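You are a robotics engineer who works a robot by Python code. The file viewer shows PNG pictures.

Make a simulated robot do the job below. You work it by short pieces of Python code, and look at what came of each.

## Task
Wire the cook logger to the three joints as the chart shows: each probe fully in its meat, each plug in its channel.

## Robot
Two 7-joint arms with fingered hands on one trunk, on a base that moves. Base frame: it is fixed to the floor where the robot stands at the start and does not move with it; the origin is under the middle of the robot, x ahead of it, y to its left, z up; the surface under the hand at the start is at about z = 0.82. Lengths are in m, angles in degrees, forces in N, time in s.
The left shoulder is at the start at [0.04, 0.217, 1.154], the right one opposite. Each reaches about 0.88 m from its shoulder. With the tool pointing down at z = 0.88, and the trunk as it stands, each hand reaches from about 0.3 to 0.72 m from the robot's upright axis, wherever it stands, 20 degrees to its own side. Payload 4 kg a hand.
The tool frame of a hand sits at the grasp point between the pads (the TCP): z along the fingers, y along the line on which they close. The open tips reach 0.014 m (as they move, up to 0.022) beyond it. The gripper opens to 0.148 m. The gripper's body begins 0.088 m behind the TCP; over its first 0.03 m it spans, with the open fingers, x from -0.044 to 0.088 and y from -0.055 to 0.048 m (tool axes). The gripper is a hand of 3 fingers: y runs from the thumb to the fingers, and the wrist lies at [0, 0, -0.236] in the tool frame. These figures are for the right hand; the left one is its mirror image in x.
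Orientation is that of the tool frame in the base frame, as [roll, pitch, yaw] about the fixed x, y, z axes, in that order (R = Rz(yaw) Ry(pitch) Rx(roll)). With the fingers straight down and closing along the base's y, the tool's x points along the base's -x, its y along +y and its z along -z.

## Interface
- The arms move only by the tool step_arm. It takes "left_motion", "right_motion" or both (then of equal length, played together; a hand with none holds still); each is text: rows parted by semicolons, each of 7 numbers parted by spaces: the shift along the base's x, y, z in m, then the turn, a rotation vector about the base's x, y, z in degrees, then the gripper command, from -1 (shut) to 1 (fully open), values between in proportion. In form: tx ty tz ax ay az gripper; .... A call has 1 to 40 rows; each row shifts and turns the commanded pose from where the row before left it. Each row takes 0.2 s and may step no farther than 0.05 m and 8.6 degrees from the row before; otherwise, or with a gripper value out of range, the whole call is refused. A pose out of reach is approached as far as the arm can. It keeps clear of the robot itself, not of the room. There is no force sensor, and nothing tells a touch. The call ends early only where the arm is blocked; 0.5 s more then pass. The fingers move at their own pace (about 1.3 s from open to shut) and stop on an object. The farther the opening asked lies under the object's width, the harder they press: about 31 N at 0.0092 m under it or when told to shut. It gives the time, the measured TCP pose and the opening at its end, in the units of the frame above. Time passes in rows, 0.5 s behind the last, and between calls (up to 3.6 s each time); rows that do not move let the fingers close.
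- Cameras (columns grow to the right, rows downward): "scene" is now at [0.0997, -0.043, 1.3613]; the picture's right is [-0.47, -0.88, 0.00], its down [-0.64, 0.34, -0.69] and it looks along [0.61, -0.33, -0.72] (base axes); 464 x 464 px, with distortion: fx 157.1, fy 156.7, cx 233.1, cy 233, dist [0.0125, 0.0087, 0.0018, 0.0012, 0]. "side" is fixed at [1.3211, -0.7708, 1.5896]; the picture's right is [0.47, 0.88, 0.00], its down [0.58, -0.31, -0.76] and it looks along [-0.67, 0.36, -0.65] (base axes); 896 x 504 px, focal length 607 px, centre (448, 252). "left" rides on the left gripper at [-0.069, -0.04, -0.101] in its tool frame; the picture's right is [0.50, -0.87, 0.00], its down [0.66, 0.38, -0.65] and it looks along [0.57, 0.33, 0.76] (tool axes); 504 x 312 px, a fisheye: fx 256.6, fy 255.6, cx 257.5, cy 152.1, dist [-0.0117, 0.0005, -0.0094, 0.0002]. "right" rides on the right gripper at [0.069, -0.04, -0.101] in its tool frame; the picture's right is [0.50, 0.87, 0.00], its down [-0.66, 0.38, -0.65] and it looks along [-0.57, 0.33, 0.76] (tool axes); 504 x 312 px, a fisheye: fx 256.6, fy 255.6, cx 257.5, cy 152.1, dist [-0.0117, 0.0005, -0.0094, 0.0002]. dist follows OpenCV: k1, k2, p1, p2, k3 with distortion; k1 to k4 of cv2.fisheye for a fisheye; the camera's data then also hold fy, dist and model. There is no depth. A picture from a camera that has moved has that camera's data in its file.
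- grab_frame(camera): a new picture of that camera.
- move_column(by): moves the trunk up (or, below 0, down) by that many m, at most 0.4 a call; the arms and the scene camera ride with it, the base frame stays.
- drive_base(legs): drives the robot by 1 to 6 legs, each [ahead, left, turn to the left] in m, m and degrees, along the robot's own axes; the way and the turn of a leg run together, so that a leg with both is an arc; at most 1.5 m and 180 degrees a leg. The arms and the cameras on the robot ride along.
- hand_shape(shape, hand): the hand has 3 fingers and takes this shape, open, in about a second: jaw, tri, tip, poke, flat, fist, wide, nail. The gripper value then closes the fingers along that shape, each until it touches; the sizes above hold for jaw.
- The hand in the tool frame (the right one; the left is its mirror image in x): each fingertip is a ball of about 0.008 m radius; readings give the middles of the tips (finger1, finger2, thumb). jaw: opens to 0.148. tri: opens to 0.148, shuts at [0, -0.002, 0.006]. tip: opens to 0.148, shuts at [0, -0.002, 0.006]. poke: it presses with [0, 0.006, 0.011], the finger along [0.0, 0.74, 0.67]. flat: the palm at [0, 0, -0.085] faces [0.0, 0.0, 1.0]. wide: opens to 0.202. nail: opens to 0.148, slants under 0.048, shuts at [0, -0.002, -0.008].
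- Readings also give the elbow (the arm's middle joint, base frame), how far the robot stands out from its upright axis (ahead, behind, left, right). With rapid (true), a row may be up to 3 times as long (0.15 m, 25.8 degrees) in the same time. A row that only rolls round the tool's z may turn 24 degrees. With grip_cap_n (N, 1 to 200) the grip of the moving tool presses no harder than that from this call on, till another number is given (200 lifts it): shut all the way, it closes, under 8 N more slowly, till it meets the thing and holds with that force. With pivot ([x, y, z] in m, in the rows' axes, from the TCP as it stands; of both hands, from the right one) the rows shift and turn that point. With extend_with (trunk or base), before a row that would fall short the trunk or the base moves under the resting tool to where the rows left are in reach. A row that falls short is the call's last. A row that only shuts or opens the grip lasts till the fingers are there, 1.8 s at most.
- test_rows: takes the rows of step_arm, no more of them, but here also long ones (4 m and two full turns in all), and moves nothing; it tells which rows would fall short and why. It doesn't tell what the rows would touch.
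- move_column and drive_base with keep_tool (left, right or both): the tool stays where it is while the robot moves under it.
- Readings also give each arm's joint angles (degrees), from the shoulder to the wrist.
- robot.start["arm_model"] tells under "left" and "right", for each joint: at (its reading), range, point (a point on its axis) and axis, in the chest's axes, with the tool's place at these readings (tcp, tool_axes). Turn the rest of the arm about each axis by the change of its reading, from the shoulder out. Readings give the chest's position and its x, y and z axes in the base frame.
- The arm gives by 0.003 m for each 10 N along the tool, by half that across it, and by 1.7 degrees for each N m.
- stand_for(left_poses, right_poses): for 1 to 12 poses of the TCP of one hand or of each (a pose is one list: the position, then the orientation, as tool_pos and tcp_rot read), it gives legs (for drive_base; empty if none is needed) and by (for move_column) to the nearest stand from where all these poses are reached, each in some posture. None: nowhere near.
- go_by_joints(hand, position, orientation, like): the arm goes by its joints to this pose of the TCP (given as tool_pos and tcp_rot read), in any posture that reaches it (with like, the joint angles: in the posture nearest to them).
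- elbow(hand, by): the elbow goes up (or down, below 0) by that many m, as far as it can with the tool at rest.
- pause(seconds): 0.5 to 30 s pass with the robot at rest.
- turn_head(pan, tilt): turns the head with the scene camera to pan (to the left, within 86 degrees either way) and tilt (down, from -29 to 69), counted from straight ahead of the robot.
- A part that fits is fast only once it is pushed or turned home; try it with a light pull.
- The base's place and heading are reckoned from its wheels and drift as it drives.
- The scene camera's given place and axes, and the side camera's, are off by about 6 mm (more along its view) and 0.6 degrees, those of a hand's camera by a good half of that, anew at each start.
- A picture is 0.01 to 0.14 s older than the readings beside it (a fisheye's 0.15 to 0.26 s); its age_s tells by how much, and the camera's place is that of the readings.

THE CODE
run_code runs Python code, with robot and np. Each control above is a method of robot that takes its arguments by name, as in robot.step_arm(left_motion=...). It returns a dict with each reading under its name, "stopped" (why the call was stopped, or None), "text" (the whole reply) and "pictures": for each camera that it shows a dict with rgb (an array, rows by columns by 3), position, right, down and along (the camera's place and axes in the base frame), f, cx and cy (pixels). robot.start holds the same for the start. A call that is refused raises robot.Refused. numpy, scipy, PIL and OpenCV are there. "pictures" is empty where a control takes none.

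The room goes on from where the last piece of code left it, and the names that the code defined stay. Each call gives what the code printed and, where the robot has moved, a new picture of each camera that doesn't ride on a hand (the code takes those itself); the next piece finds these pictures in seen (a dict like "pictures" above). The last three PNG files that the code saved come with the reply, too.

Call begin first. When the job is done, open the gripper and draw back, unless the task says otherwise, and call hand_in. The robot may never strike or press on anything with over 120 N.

Request:
begin()

```text
The code runs in /workdir/runs/start0.
clock: 0.0
left_tool_pos: [0.4924, -0.0421, 1.135]
left_tcp_rot: [-180.0, -0.1, 179.9]
left_width: 0.1478
left_shape: jaw
left_fingertips: [[-0.0715, 0.041, 0.0057], [0.0711, 0.0403, 0.0059], [0.0001, -0.0817, 0.0064]]
left_joint angles: [118.2, 3.1, -93.7, 71.2, -103.4, 119.7, -61.9]
left_elbow: [0.3616, 0.2082, 1.3279]
right_tool_pos: [0.3773, -0.4389, 1.1443]
right_tcp_rot: [179.8, 0.0, -179.9]
right_width: 0.1481
right_shape: jaw
right_fingertips: [[0.0708, 0.0412, 0.0058], [-0.0708, 0.0402, 0.006], [-0.0008, -0.082, 0.0063]]
right_joint angles: [-8.8, 126.0, 17.8, 101.2, -88.6, 108.0, 75.0]
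right_elbow: [0.1019, -0.5085, 1.3683]
trunk travel left (down, up): [-0.325, 0.181]
robot x, y, heading: [0.0018, 0.0005, -0.1]
stands out: [0.587, 0.276, 0.277, 0.587]
chest position: [0.0051, -0.0018, 1.1536]
chest axes: [[1.0, 0.0, -0.0039], [0.0, 1.0, 0.002], [0.0039, -0.002, 1.0]]
head pan, tilt: [-28.4, 46.0]
at 0 s; pictures: scene, side
```

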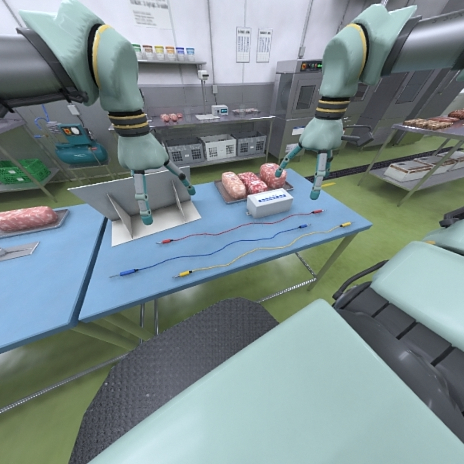

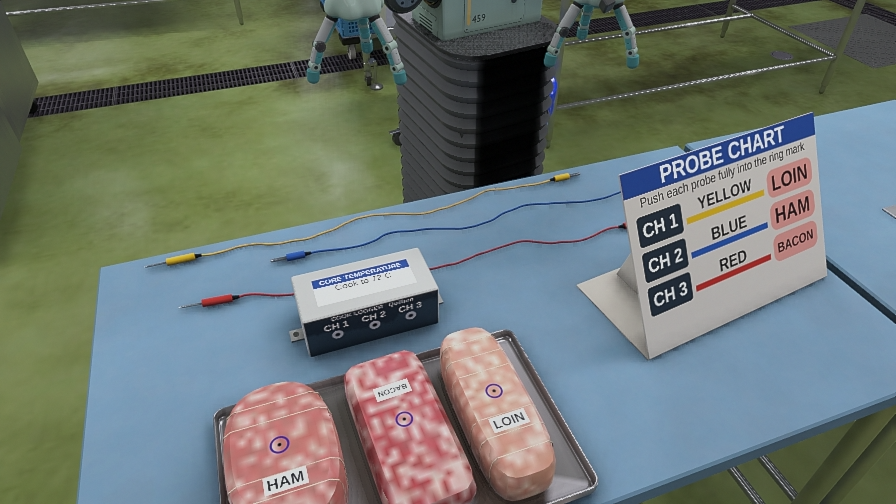

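```python
import cv2, json
from PIL import Image
print({k:(v if k not in('pictures',) else None) for k,v in robot.start.items()})
for k,p in robot.start['pictures'].items():
    print(k,{a:b for a,b in p.items() if a!='rgb'})
def save(p,name,scale=2,crop=None):
    im=p['rgb'] if isinstance(p,dict) else p
    if crop: im=im[crop[1]:crop[3],crop[0]:crop[2]]
    im=cv2.resize(im,None,fx=scale,fy=scale,interpolation=cv2.INTER_CUBIC)
    Image.fromarray(im).save(name)
r=robot.grab_frame(camera='left'); print(r['text'])
L=r['pictures']['left']
r=robot.grab_frame(camera='right'); R=r['pictures']['right']
print({a:b for a,b in R.items() if a!='rgb'})
save(L,'l.png');save(R,'r.png')
save(robot.start['pictures']['side'],'s.png',2)
```

```text
{'stopped': None, 'text': 'clock: 0.0\nleft_tool_pos: [0.4924, -0.0421, 1.135]\nleft_tcp_rot: [-180.0, -0.1, 179.9]\nleft_width: 0.1478\nleft_shape: jaw\nleft_fingertips: [[-0.0715, 0.041, 0.0057], [0.0711, 0.0403, 0.0059], [0.0001, -0.0817, 0.0064]]\nleft_joint angles: [118.2, 3.1, -93.7, 71.2, -103.4, 119.7, -61.9]\nleft_elbow: [0.3616, 0.2082, 1.3279]\nright_tool_pos: [0.3773, -0.4389, 1.1443]\nright_tcp_rot: [179.8, 0.0, -179.9]\nright_width: 0.1481\nright_shape: jaw\nright_fingertips: [[0.0708, 0.0412, 0.0058], [-0.0708, 0.0402, 0.006], [-0.0008, -0.082, 0.0063]]\nright_joint angles: [-8.8, 126.0, 17.8, 101.2, -88.6, 108.0, 75.0]\nright_elbow: [0.1019, -0.5085, 1.3683]\ntrunk travel left (down, up): [-0.325, 0.181]\nrobot x, y, heading: [0.0018, 0.0005, -0.1]\nstands out: [0.587, 0.276, 0.277, 0.587]\nchest position: [0.0051, -0.0018, 1.1536]\nchest axes: [[1.0, 0.0, -0.0039], [0.0, 1.0, 0.002], [0.0039, -0.002, 1.0]]\nhead pan, tilt: [-28.4, 46.0]', 'clock': 0.0, 'left_tool_pos': [0.4924, -0.0421, 1.135], 'left_tcp_rot': [-180.0, -0.1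, 179.9], 'left_width': 0.1478, 'left_shape': 'jaw', 'left_fingertips': [[-0.0715, 0.041, 0.0057], [0.0711, 0.0403, 0.0059], [0.0001, -0.0817, 0.0064]], 'left_joint angles': [118.2, 3.1, -93.7, 71.2, -103.4, 119.7, -61.9], 'left_elbow': [0.3616, 0.2082, 1.3279], 'right_tool_pos': [0.3773, -0.4389, 1.1443], 'right_tcp_rot': [179.8, 0.0, -179.9], 'right_width': 0.1481, 'right_shape': 'jaw', 'right_fingertips': [[0.0708, 0.0412, 0.0058], [-0.0708, 0.0402, 0.006], [-0.0008, -0.082, 0.0063]], 'right_joint angles': [-8.8, 126.0, 17.8, 101.2, -88.6, 108.0, 75.0], 'right_elbow': [0.1019, -0.5085, 1.3683], 'trunk travel left (down, up)': [-0.325, 0.181], 'robot x, y, heading': [0.0018, 0.0005, -0.1], 'stands out': [0.587, 0.276, 0.277, 0.587], 'chest position': [0.0051, -0.0018, 1.1536], 'chest axes': [[1.0, 0.0, -0.0039], [0.0, 1.0, 0.002], [0.0039, -0.002, 1.0]], 'head pan, tilt': [-28.4, 46.0], 'pictures': None, 'arm_model': {'left': {'at': [118.24, 3.12, -93.69, 71.17, -103.42, 119.68, -61.88], 'range': [[-66.0, 170.0], [-23.0, 147.0], [-147.0, 147.0], [2.0, 144.0], [-164.0, 164.0], [-164.0, 164.0], [-172.0, 172.0]], 'point': [[0.0355, 0.1488, 0.0007], [0.0355, 0.2189, 0.0005], [0.1317, 0.225, 0.0527], [0.3585, 0.2092, 0.1734], [0.4145, 0.1382, 0.1985], [0.482, -0.0366, 0.2224], [0.4824, -0.0368, 0.1674]], 'axis': [[0.0, -1.0, 0.002], [-0.4766, 0.0018, 0.8791], [-0.8778, -0.0554, -0.4758], [0.4725, 0.0625, -0.8791], [-0.3576, 0.9253, -0.1265], [0.4047, 0.7654, 0.5005], [-0.0068, 0.0032, 1.0]], 'slides': [False, False, False, False, False, False, False], 'tcp': [0.4836, -0.0373, -0.0133], 'tool_axes': [[-1.0, -0.0002, -0.0068], [-0.0002, 1.0, -0.0032], [0.0068, -0.0032, -1.0]]}, 'right': {'at': [-8.8, 125.95, 17.8, 101.19, -88.59, 107.98, 74.96], 'range': [[-66.0, 170.0], [-23.0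, 147.0], [-147.0, 147.0], [2.0, 144.0], [-164.0, 164.0], [-164.0, 164.0], [-172.0, 172.0]], 'point': [[0.0355, -0.1441, 0.0013], [0.0355, -0.2142, 0.0014], [0.0451, -0.3028, 0.0652], [0.0969, -0.504, 0.2171], [0.189, -0.4972, 0.2338], [0.3671, -0.4343, 0.2314], [0.3675, -0.4344, 0.1764]], 'axis': [[0.0, -1.0, 0.002], [-0.9888, 0.0003, 0.1491], [0.0875, -0.8083, 0.5822], [-0.1873, 0.5607, 0.8066], [0.9428, 0.3331, -0.0126], [0.2288, 0.8348, -0.5007], [0.0074, -0.0027, -1.0]], 'slides': [False, False, False, False, False, False, False], 'tcp': [0.3688, -0.4349, -0.0043], 'tool_axes': [[-1.0, 0.0005, -0.0074], [0.0005, 1.0, -0.0027], [0.0074, -0.0027, -1.0]]}}}
scene {'position': array([ 0.0997, -0.043 ,  1.3613]), 'right': array([-4.749e-01, -8.801e-01,  1.000e-04]), 'down': array([-0.6358,  0.343 , -0.6914]), 'along': array([ 0.6085, -0.3284, -0.7224]), 'f': 157.1, 'cx': 233.1, 'cy': 233.0, 'fy': 156.7, 'dist': array([0.0125, 0.0087, 0.0018, 0.0012, 0.    ]), 'model': 'radial', 'age_s': 0.111}
right {'position': array([ 0.3087, -0.4784,  1.2447]), 'right': array([-5.00e-01,  8.66e-01,  6.00e-04]), 'down': array([0.6561, 0.3784, 0.653 ]), 'along': array([ 0.5653,  0.3269, -0.7574]), 'f': 256.6, 'cx': 257.5, 'cy': 152.1, 'fy': 255.6, 'dist': array([-0.0117,  0.0005, -0.0094,  0.0002]), 'model': 'fisheye', 'age_s': 0.167}
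left {'position': array([ 0.562 , -0.0814,  1.2356]), 'right': array([-0.5004, -0.8658, -0.0009]), 'down': array([-0.6548,  0.3777,  0.6547]), 'along': array([-0.5665,  0.3281, -0.7559]), 'f': 256.6, 'cx': 257.5, 'cy': 152.1, 'fy': 255.6, 'dist': array([-0.0117,  0.0005, -0.0094,  0.0002]), 'model': 'fisheye', 'age_s': 0.168}
side {'position': array([ 1.3211, -0.7708,  1.5896]), 'right': array([0.4701, 0.8826, 0.    ]), 'down': array([ 0.5772, -0.3074, -0.7565]), 'along': array([-0.6677,  0.3556, -0.6539]), 'f': 606.7, 'cx': 448.0, 'cy': 252.0, 'age_s': 0.115}
taken
{'position': array([ 0.3087, -0.4784,  1.2447]), 'right': array([-5.00e-01,  8.66e-01,  6.00e-04]), 'down': array([0.6561, 0.3784, 0.653 ]), 'along': array([ 0.5653,  0.3269, -0.7574]), 'f': 256.6, 'cx': 257.5, 'cy': 152.1, 'fy': 255.6, 'dist': array([-0.0117,  0.0005, -0.0094,  0.0002]), 'model': 'fisheye', 'age_s': 0.167}
at 0 s; pictures: l.png, r.png, s.png
```

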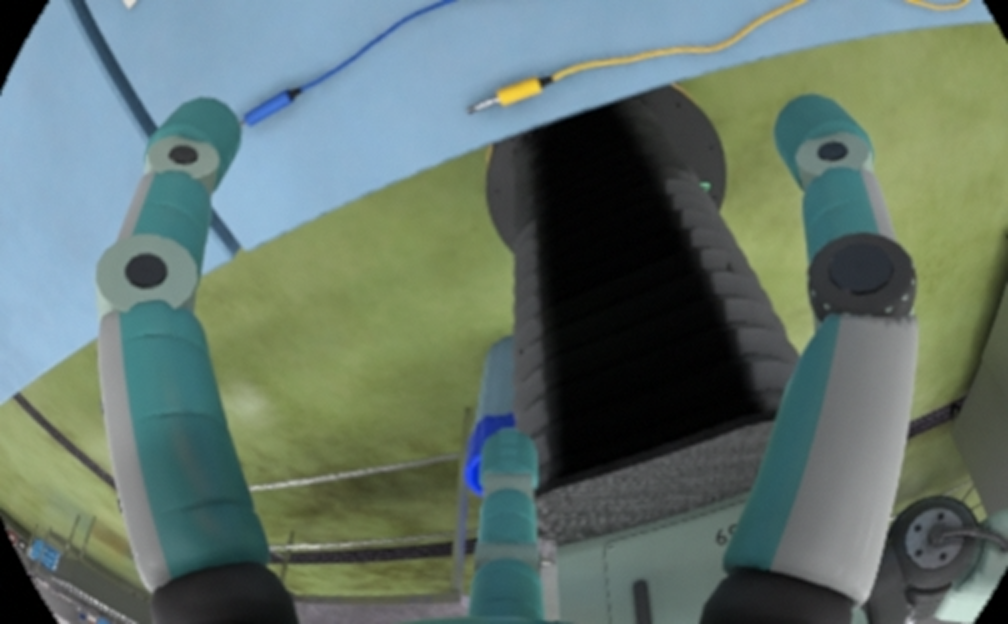

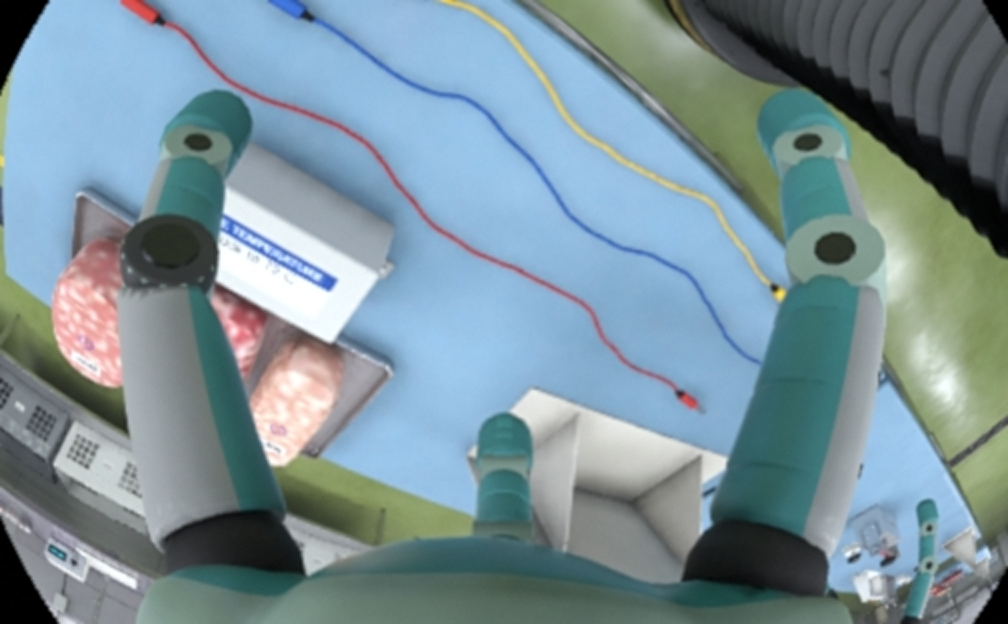

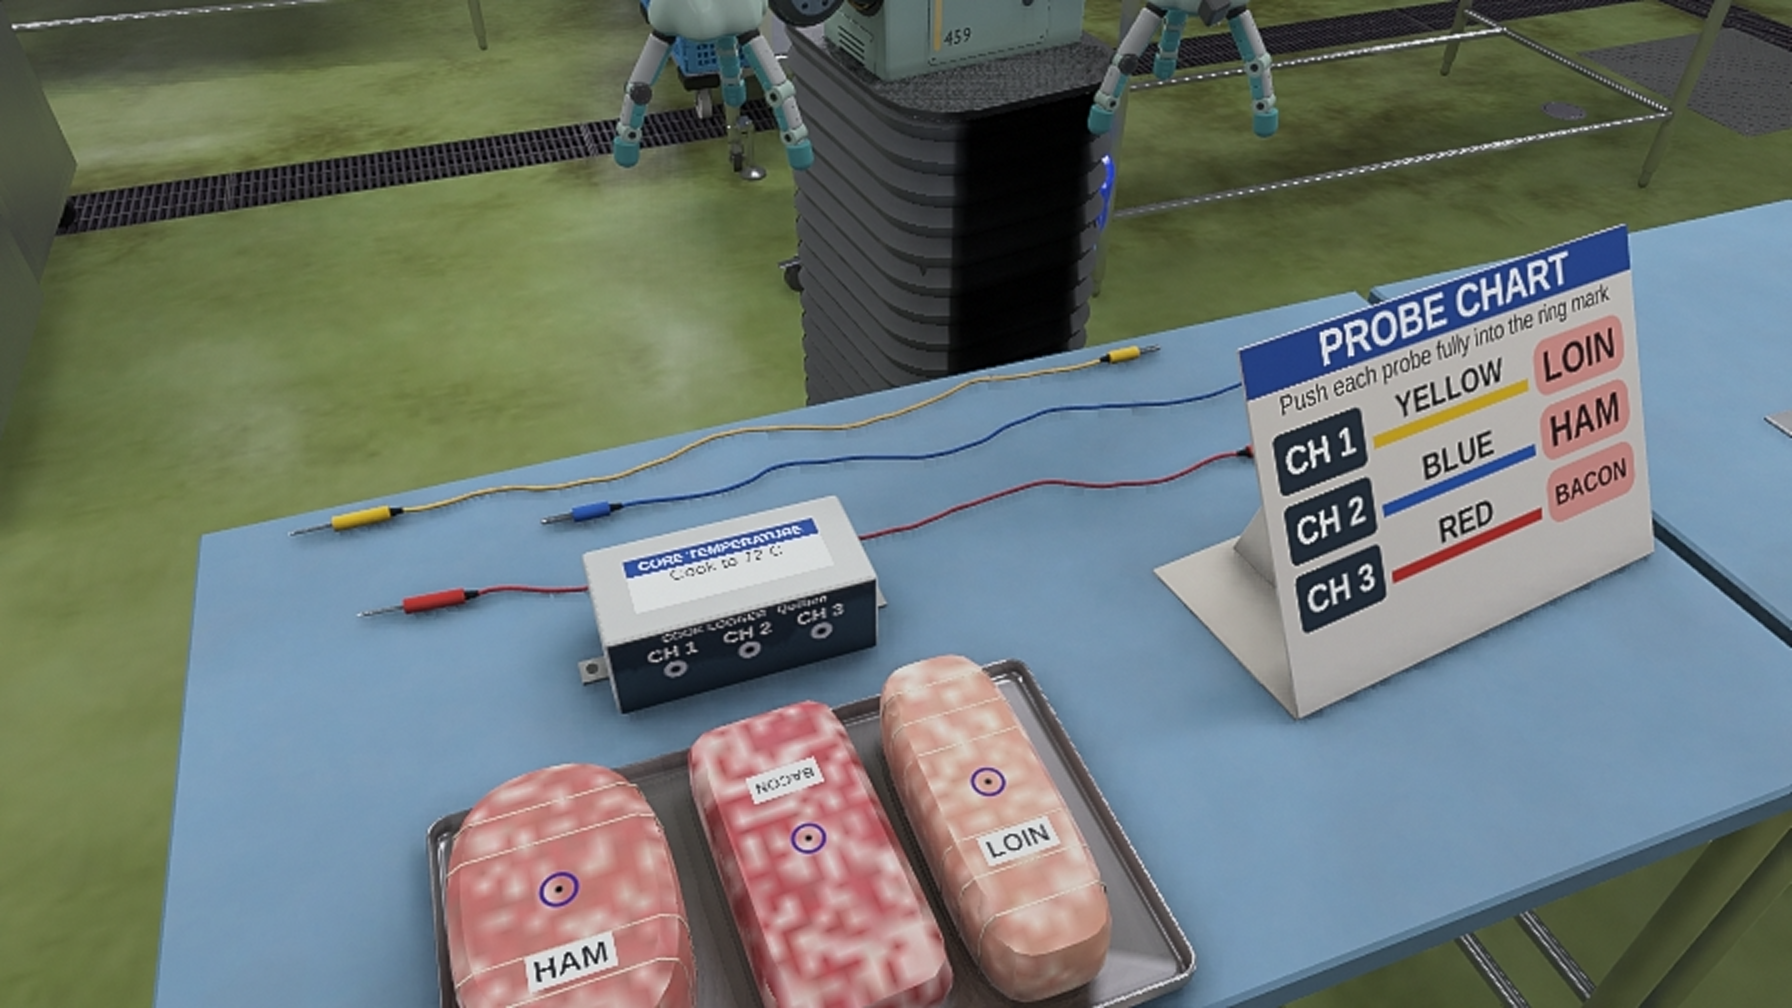

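```python
from scipy.spatial.transform import Rotation as Rot
np.set_printoptions(precision=4,suppress=True,linewidth=150)
def Rc(p): 
    M=np.array([p['right'],p['down'],p['along']]).T
    u,s,vt=np.linalg.svd(M); return u@vt
def K(p): return np.array([[p['f'],0,p['cx']],[0,p.get('fy',p['f']),p['cy']],[0,0,1.]])
def ray(p,uv):
    uv=np.array(uv,float).reshape(1,1,2)
    m=p.get('model')
    if m=='fisheye':
        x=(uv[0,0,0]-p['cx'])/p['f']; y=(uv[0,0,1]-p['cy'])/p['fy']
        td=np.hypot(x,y); k=p['dist']; t=td
        for i in range(20):
            t=td/(1+k[0]*t**2+k[1]*t**4+k[2]*t**6+k[3]*t**8)
        d=np.array([x/max(td,1e-9)*np.sin(t),y/max(td,1e-9)*np.sin(t),np.cos(t)])
    elif m=='radial':
        n=cv2.undistortPoints(uv,K(p),np.array(p['dist']))[0,0]; d=np.array([n[0],n[1],1])
    else:
        d=np.array([(uv[0,0,0]-p['cx'])/p['f'],(uv[0,0,1]-p['cy'])/p['f'],1])
    d=Rc(p)@d
    return np.array(p['position']),d/np.linalg.norm(d)
def proj(p,X):
    X=np.atleast_2d(np.array(X,float))
    c=(X-p['position'])@Rc(p)
    m=p.get('model')
    if m=='fisheye':
        r=np.hypot(c[:,0],c[:,1]); t=np.arctan2(r,c[:,2]); k=p['dist']
        td=t*(1+k[0]*t**2+k[1]*t**4+k[2]*t**6+k[3]*t**8)
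        o=np.stack([p['cx']+p['f']*td*c[:,0]/r,p['cy']+p['fy']*td*c[:,1]/r],1)
    elif m=='radial':
        o=cv2.projectPoints(c,np.zeros(3),np.zeros(3),K(p),np.array(p['dist']))[0][:,0]
    else:
        o=np.stack([p['cx']+p['f']*c[:,0]/c[:,2],p['cy']+p['f']*c[:,1]/c[:,2]],1)
    return o[0] if len(o)==1 else o
def onz(p,uv,z):
    o,d=ray(p,uv); return o+d*(z-o[2])/d[2]
def tri(obs):
    A=np.zeros((3,3));b=np.zeros(3)
    rs=[ray(p,uv) for p,uv in obs]
    for o,d in rs:
        M=np.eye(3)-np.outer(d,d);A+=M;b+=M@o
    X=np.linalg.solve(A,b)
    return X,[round(float(np.linalg.norm(np.cross(X-o,d))),4) for o,d in rs]
S0=robot.start['pictures']['side'];C0=robot.start['pictures']['scene']
L0,R0=L,R
for n,uv in dict(ytip=(290,535),yh1=(333,524),yh2=(390,513),yplug1=(1110,357),yplug2=(1138,352),ypt=(1160,348),btip=(542,521),bh1=(572,515),bh2=(610,508),rtip=(358,615),rh1=(404,606),rh2=(465,596),rp=(1250,452),logc1=(622,713),logc2=(877,645),tabc=(203,536),tab2=(1360,293),tab3=(160,1000),tab4=(1200,1005),tab5=(1790,795),chart1=(1298,718),chart2=(1653,553),chart3=(1155,572),trayc=(1015,660),trayc2=(430,828),trayc3=(1195,965)).items():
    print(n,onz(S0,np.array(uv)/2,0.82))
print(tri([(S0,(1124/2,355/2)),(L0,(519/2,92/2)),(C0,(184,274))]))
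print(tri([(S0,(435/2,601/2)),(R0,(141/2,11/2)),(C0,(317,212))]))
print(tri([(S0,(591/2,511/2)),(R0,(288/2,4/2)),(C0,(303,226.5))]))
save(C0,'c.png',4,(60,130,400,330))
```

```text
ytip [ 0.3064 -0.8771  0.82  ]
yh1 [ 0.3091 -0.8389  0.82  ]
yh2 [ 0.3182 -0.788   0.82  ]
yplug1 [ 0.425 -0.02   0.82 ]
yplug2 [0.4316 0.0139 0.82  ]
ypt [0.4368 0.041  0.82  ]
btip [ 0.3984 -0.6621  0.82  ]
bh1 [ 0.4034 -0.6343  0.82  ]
bh2 [ 0.4106 -0.5989  0.82  ]
rtip [ 0.4449 -0.8387  0.82  ]
rh1 [ 0.4525 -0.8009  0.82  ]
rh2 [ 0.4654 -0.7504  0.82  ]
rp [0.6335 0.0047 0.82  ]
logc1 [ 0.6593 -0.6694  0.82  ]
logc2 [ 0.6904 -0.4533  0.82  ]
tabc [ 0.2693 -0.9496  0.82  ]
tab2 [0.4544 0.3291 0.82  ]
tab3 [ 0.7483 -1.0148  0.82  ]
tab4 [ 1.0729 -0.4125  0.82  ]
tab5 [1.1525 0.088  0.82  ]
chart1 [ 0.9202 -0.1904  0.82  ]
chart2 [0.9263 0.2342 0.82  ]
chart3 [ 0.7298 -0.1886  0.82  ]
trayc [ 0.7603 -0.3583  0.82  ]
trayc2 [ 0.697  -0.8296  0.82  ]
trayc3 [ 1.0492 -0.3977  0.82  ]
(array([ 0.4493, -0.0213,  0.8332]), [0.0036, 0.0043, 0.0034])
(array([ 0.4778, -0.7709,  0.8281]), [0.0077, 0.0045, 0.0093])
(array([ 0.427 , -0.6168,  0.8303]), [0.006, 0.005, 0.009])
at 0 s; pictures: c.png
```

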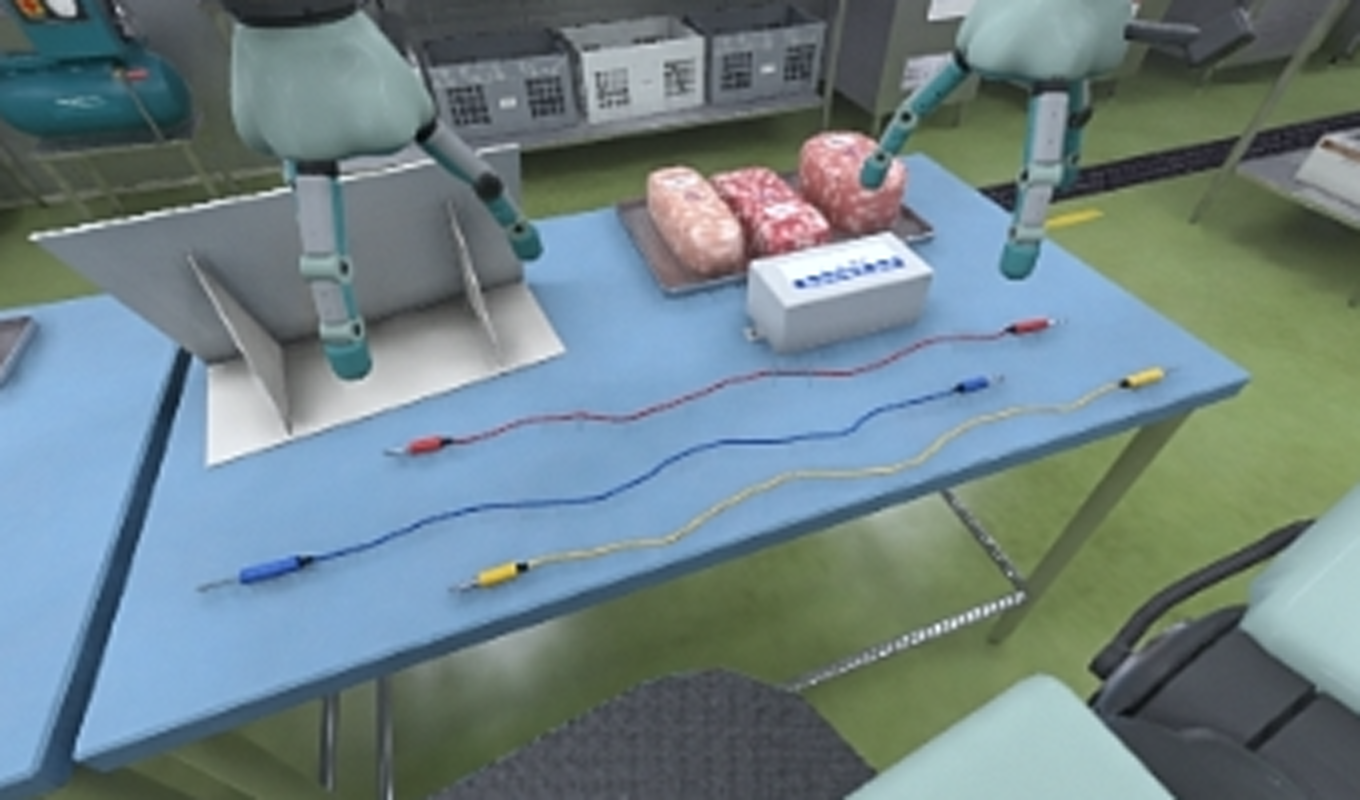

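```python
import time
print(robot.turn_head(pan=-30,tilt=69)['text'][:60])
C1=robot.grab_frame(camera='scene')['pictures']['scene']
save(C1,'c1.png',2.5)
robot.turn_head(pan=-80,tilt=50)
C2=robot.grab_frame(camera='scene')['pictures']['scene']
save(C2,'c2.png',2.5)
robot.turn_head(pan=-35,tilt=35)
C3=robot.grab_frame(camera='scene')['pictures']['scene']
save(S0,'s.png',5,(270,230,500,400))
```

```text
clock: 1.3
left_tool_pos: [0.4921, -0.0424, 1.1348]
left_tcp
at 4 s; pictures: scene, side, c1.png, c2.png, s.png
```

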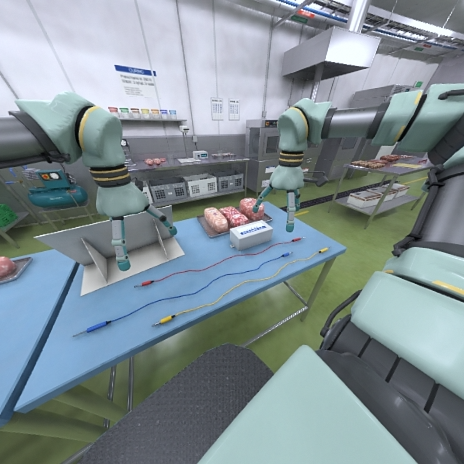

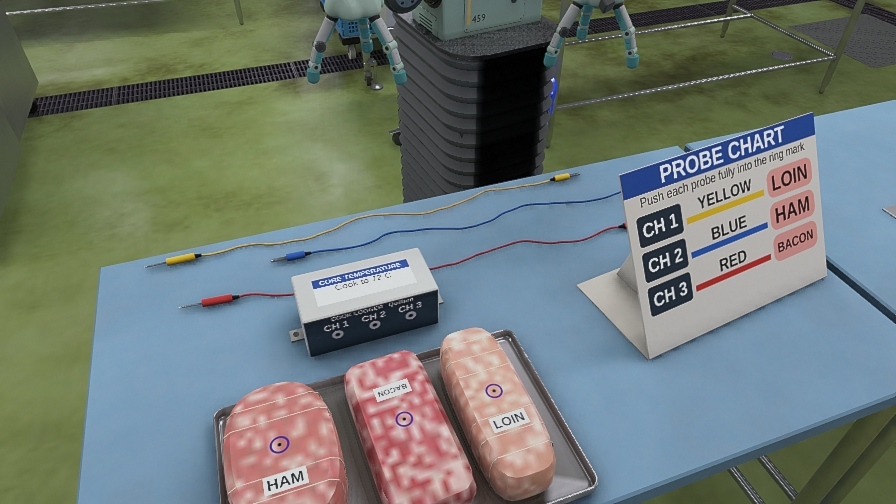

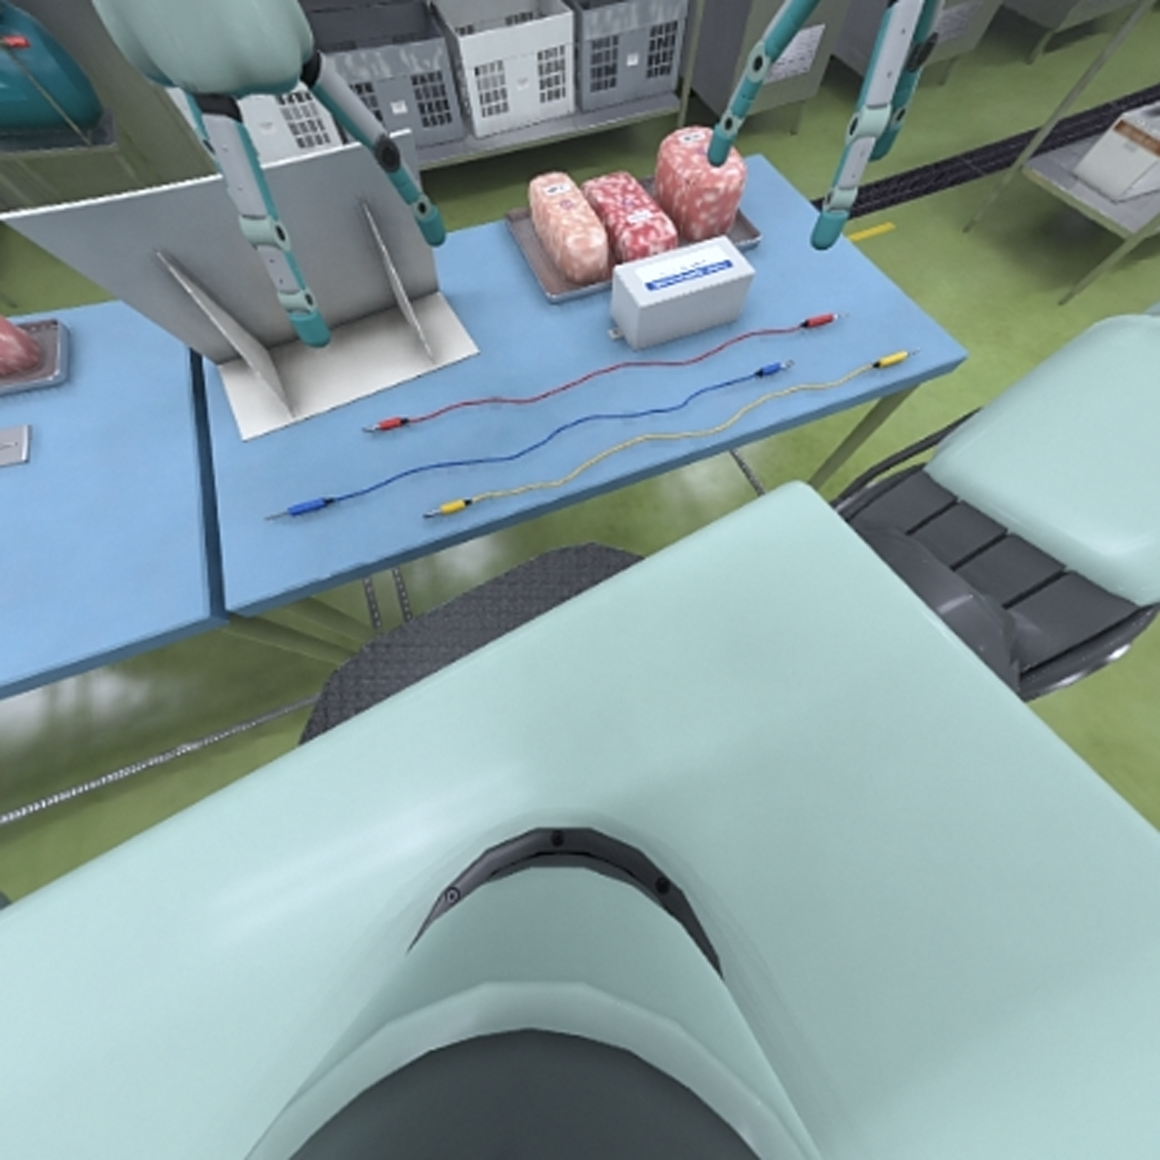

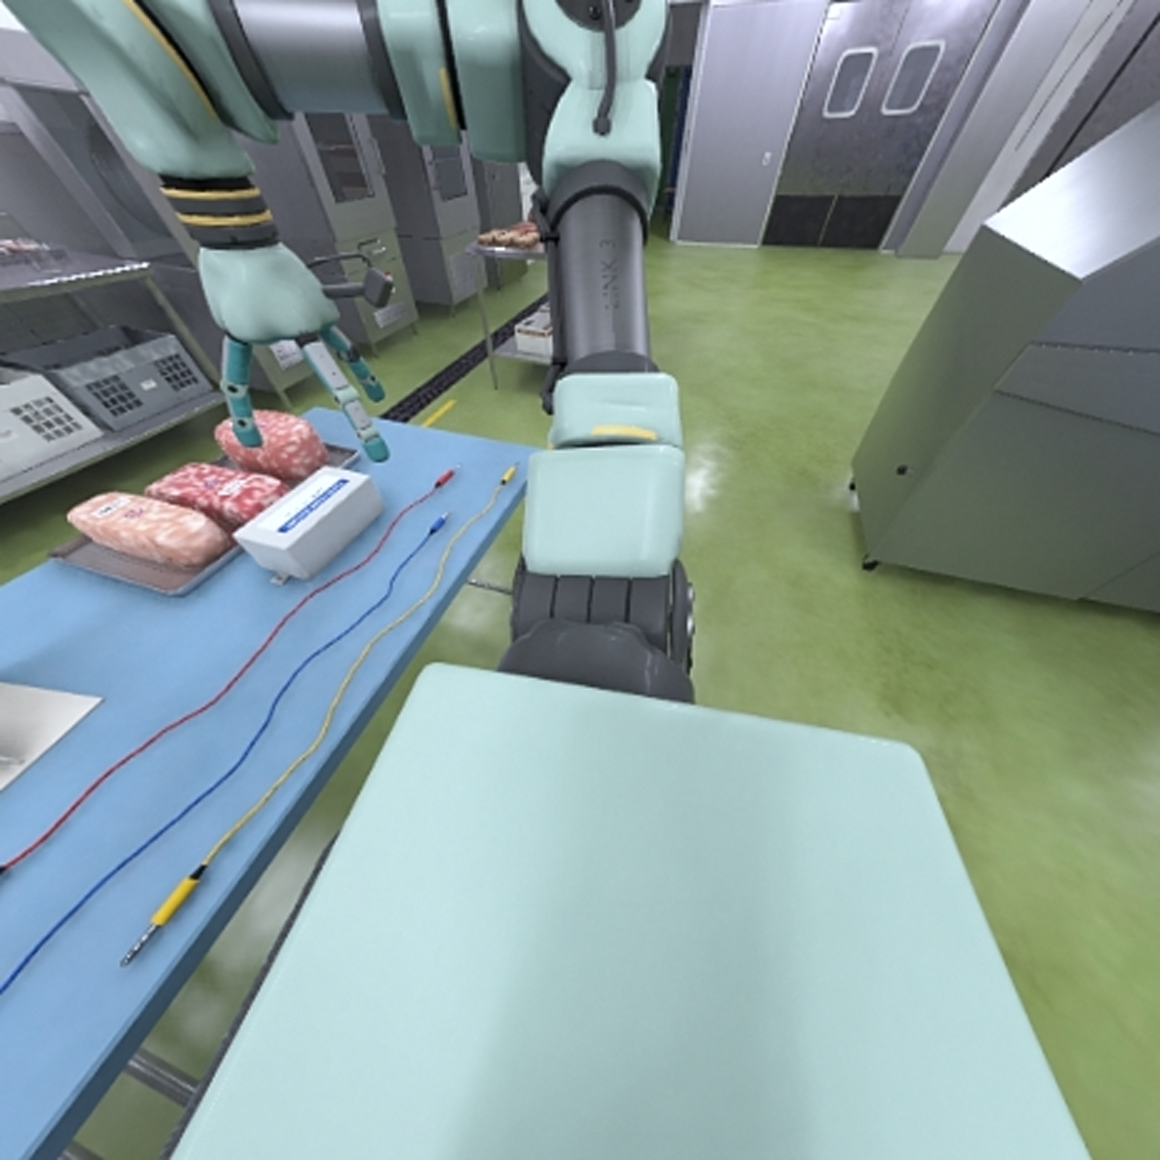

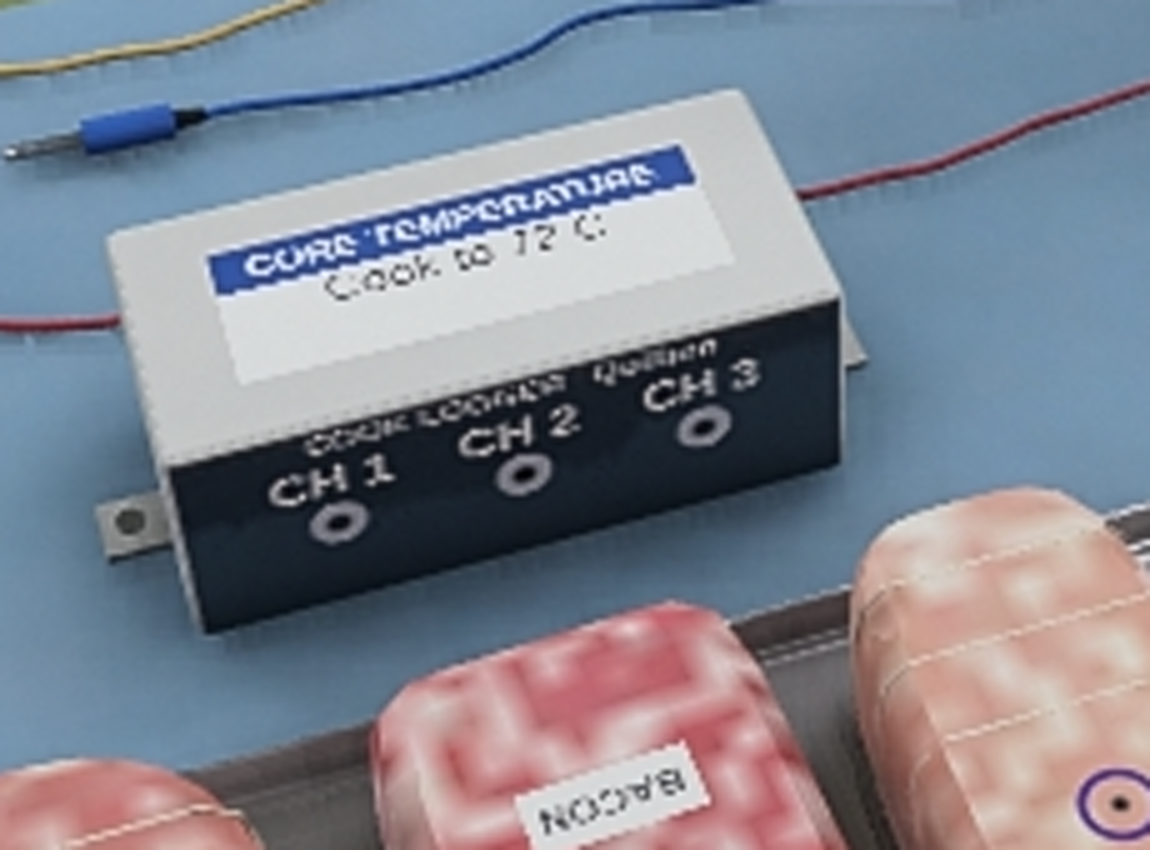

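```python
def line_plane(p,uv1,uv2):
    o,d1=ray(p,uv1);_,d2=ray(p,uv2);n=np.cross(d1,d2);n/=np.linalg.norm(n);return n,n@o
def line3(obs,axis=1,vals=(-0.8,0)):
    pl=[line_plane(*o) for o in obs];out=[]
    for v in vals:
        A=[n for n,c in pl]+[np.eye(3)[axis]*100];b=[c for n,c in pl]+[v*100]
        out.append(np.linalg.lstsq(np.array(A),np.array(b),rcond=None)[0])
    return out
print('bar',line3([(R0,(530/2,8/2),(738/2,187/2)),(C0,(262,301),(313,280))]))
print('edge',line3([(S0,(203/2,536/2),(1360/2,293/2)),(C0,(79,319),(372,225))]))
print('edge',line3([(S0,(203/2,536/2),(1360/2,293/2)),(L0,(300/2,220/2),(800/2,52/2))]))
print('edge',line3([(S0,(203/2,536/2),(1360/2,293/2)),(R0,(520/2,5/2),(780/2,240/2))]))
# overlay circles for base & column on the left camera
im=L0['rgb'].copy();im=cv2.resize(im,None,fx=2,fy=2)
im2=cv2.resize(S0['rgb'].copy(),None,fx=2,fy=2)
for z,r,c in [(0.3,0.277,(255,0,0)),(0.1,0.277,(255,255,0)),(0.82,0.2,(0,255,0)),(0.82,0.25,(0,255,255))]:
    X=np.array([[r*np.cos(a),r*np.sin(a),z] for a in np.linspace(0,6.28,100)])
    for u in proj(L0,X): cv2.circle(im,(int(u[0]*2),int(u[1]*2)),1,c,-1)
    for u in proj(S0,X): cv2.circle(im2,(int(u[0]*2),int(u[1]*2)),1,c,-1)
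Image.fromarray(im).save('a.png');Image.fromarray(im2[:500,600:1300]).save('b.png')
print(tri([(S0,(955/2,115/2)),(L0,(775/2,418/2))]),tri([(S0,(1093/2,90/2)),(L0,(545/2,492/2))]))
```

```text
bar [array([ 0.3674, -0.8   ,  0.0871]), array([0.4732, 0.    , 0.0655])]
edge [array([ 0.2954, -0.8   ,  0.8233]), array([ 0.4124, -0.    ,  0.8242])]
edge [array([ 0.2994, -0.8   ,  0.8263]), array([0.4247, 0.    , 0.8335])]
edge [array([ 0.3022, -0.8   ,  0.8284]), array([ 0.4147, -0.    ,  0.826 ])]
(array([ 0.2132, -0.1056,  1.0361]), [0.0038, 0.0038]) (array([0.1789, 0.1064, 1.0125]), [0.0034, 0.0034])
at 4 s; pictures: a.png, b.png
```

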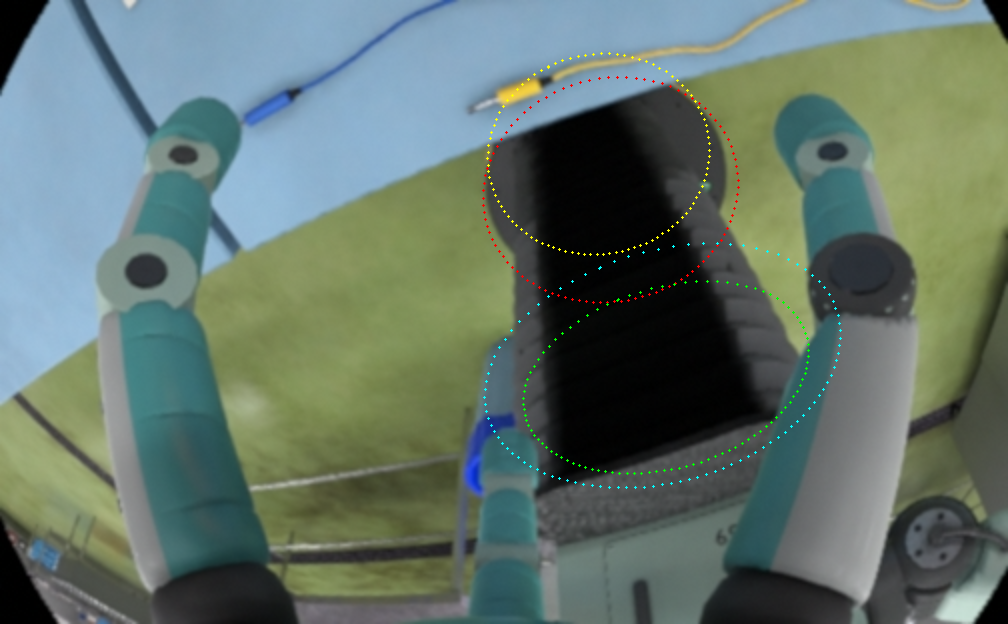

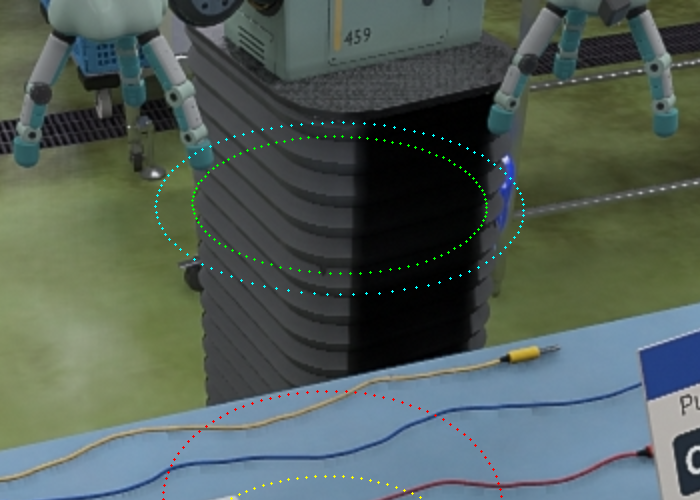

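```python
ST={'r':None}
def upd(r):
    if 'right_tool_pos' in r: ST['r']=r
    if r.get('stopped'): print('STOPPED:',r['stopped'])
    return r
def pose(h,r=None):
    r=r or ST['r']; return np.array(r[h+'_tool_pos']),Rot.from_euler('xyz',r[h+'_tcp_rot'],degrees=True).as_matrix()
def eul(R): return Rot.from_matrix(R).as_euler('xyz',degrees=True)
def rv(v): return Rot.from_rotvec(np.array(v,float),degrees=True).as_matrix()
def Rz(a): return rv([0,0,a])
def Ry(a): return rv([0,a,0])
def Rx(a): return rv([a,0,0])
RD=np.diag([-1.,1,-1])
G={'left':1.,'right':1.}
def rows_to(p0,R0,p1,R1,g,step=0.03,ang=6,n=None):
    d=np.array(p1)-p0; w=Rot.from_matrix(R1@R0.T).as_rotvec(degrees=True)
    n=n or max(1,int(np.ceil(max(np.linalg.norm(d)/step,np.linalg.norm(w)/ang))))
    return [list(d/n)+list(w/n)+[g]]*n
def txt(rows): return '; '.join(' '.join('%.6f'%x for x in r) for r in rows)
def run(h,rows,**kw):
    for i in range(0,len(rows),40):
        r=upd(robot.step_arm(**{h+'_motion':txt(rows[i:i+40])},**kw))
        if r.get('stopped'): break
    G[h]=rows[-1][6]
    return r
def go(h,p=None,R=None,g=None,step=0.03,ang=6,quiet=False,**kw):
    p0,R0=pose(h)
    p=p0 if p is None else np.array(p,float); R=R0 if R is None else R; g=G[h] if g is None else g
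    r=run(h,rows_to(p0,R0,p,R,g,step,ang),**kw)
    p1,R1=pose(h)
    if not quiet: print(h,'at',p1,'err',(p1-p)*1000,'ang %.2f'%np.degrees(Rot.from_matrix(R1@R.T).magnitude()),'w',r[h+'_width'],'j',r[h+'_joint angles'])
    return r
def rel(h,d=(0,0,0),w=(0,0,0),g=None,n=1,**kw):
    g=G[h] if g is None else g
    return run(h,[list(np.array(d,float)/n)+list(np.array(w,float)/n)+[g]]*n,**kw)
def test(h,wps):
    p0,R0=pose(h);rows=[]
    for p,R in wps:
        rows+=rows_to(p0,R0,p,R,G[h],n=1);p0,R0=np.array(p),R
    r=robot.test_rows(**{h+'_motion':txt(rows)});return r['text']
def grab(c):
    p=robot.grab_frame(camera=c)['pictures'][c]
    p['st']={k:v for k,v in ST['r'].items() if k not in('pictures','text')}
    return p
r=upd(robot.drive_base(legs=[[0.052,-0.33,-8.2]]))
print(r['text'])
```

```text
clock: 7.2
left_tool_pos: [0.512, -0.447, 1.1352]
left_tcp_rot: [179.8, -0.2, 172.3]
left_width: 0.1478
left_shape: jaw
left_fingertips: [[-0.0715, 0.041, 0.0057], [0.0711, 0.0403, 0.0059], [0.0001, -0.0817, 0.0064]]
left_joint angles: [118.3, 2.9, -93.8, 70.9, -103.4, 119.8, -62.0]
left_elbow: [0.4168, -0.1846, 1.3271]
right_tool_pos: [0.3442, -0.8261, 1.1423]
right_tcp_rot: [179.7, -0.1, 172.2]
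right_width: 0.1481
right_shape: jaw
right_fingertips: [[0.0708, 0.0412, 0.0058], [-0.0708, 0.0402, 0.006], [-0.0008, -0.082, 0.0063]]
right_joint angles: [-8.8, 125.9, 17.8, 101.1, -88.5, 108.0, 74.9]
right_elbow: [0.0608, -0.8541, 1.3702]
trunk travel left (down, up): [-0.325, 0.181]
robot x, y, heading: [0.0288, -0.3392, -7.7]
stands out: [0.587, 0.276, 0.276, 0.589]
chest position: [0.0332, -0.3428, 1.1535]
chest axes: [[0.991, -0.134, -0.004], [0.1341, 0.991, 0.0033], [0.0035, -0.0038, 1.0]]
head pan, tilt: [-35.0, 35.0]
at 7 s; pictures: scene, side
```

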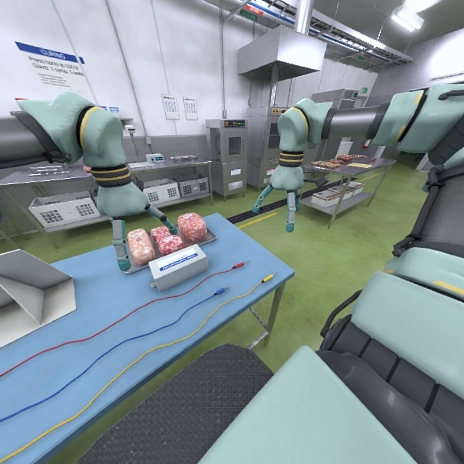

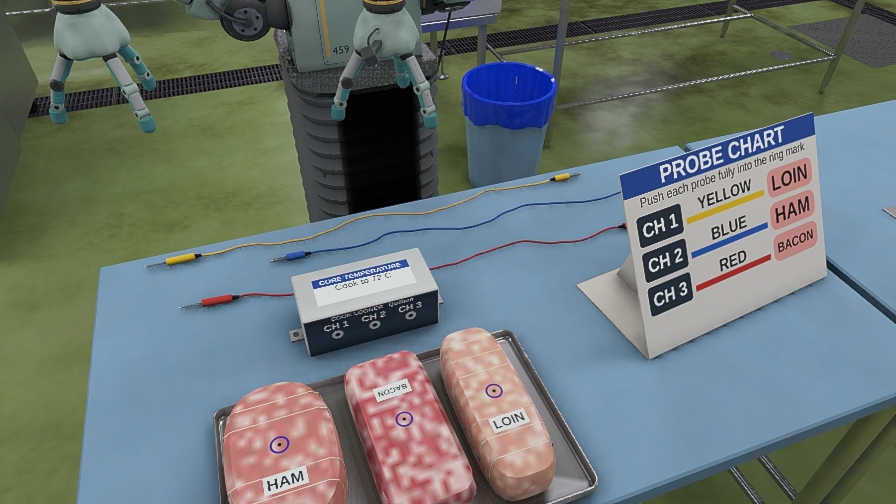

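```python
robot.turn_head(pan=-15,tilt=40)
ims=[];ims2=[]
for sh in ['jaw','nail']:
    if sh!='jaw': upd(robot.hand_shape(shape=sh,hand='right'))
    for g in [-0.55,-0.83]:
        r=rel('right',g=g); r=rel('right',g=g)
        print(sh,g,r['right_width'],r['right_fingertips'])
        ims.append(grab('right')['rgb']); ims2.append(cv2.resize(grab('side')['rgb'][0:160,20:180],None,fx=2.5,fy=2.5,interpolation=cv2.INTER_CUBIC))
Image.fromarray(np.vstack([np.hstack(ims[:2]),np.hstack(ims[2:])])).resize((1512,936)).save('a.png')
Image.fromarray(np.hstack(ims2)).save('b.png')
```

```text
jaw -0.55 0.0337 [[0.0211, 0.0116, 0.0049], [-0.0212, 0.0111, 0.0062], [0.0004, -0.0252, 0.0059]]
jaw -0.83 0.0129 [[0.0122, 0.0066, 0.0059], [-0.0113, 0.0072, 0.0053], [-0.0005, -0.0138, 0.0059]]
nail -0.55 0.032 [[0.0213, 0.012, -0.008], [-0.0209, 0.0126, -0.0083], [0.0001, -0.0255, -0.008]]
nail -0.83 0.0131 [[0.0115, 0.0064, -0.0098], [-0.0123, 0.007, -0.0088], [-0.001, -0.0144, -0.0073]]
at 19 s; pictures: scene, side, a.png, b.png
```

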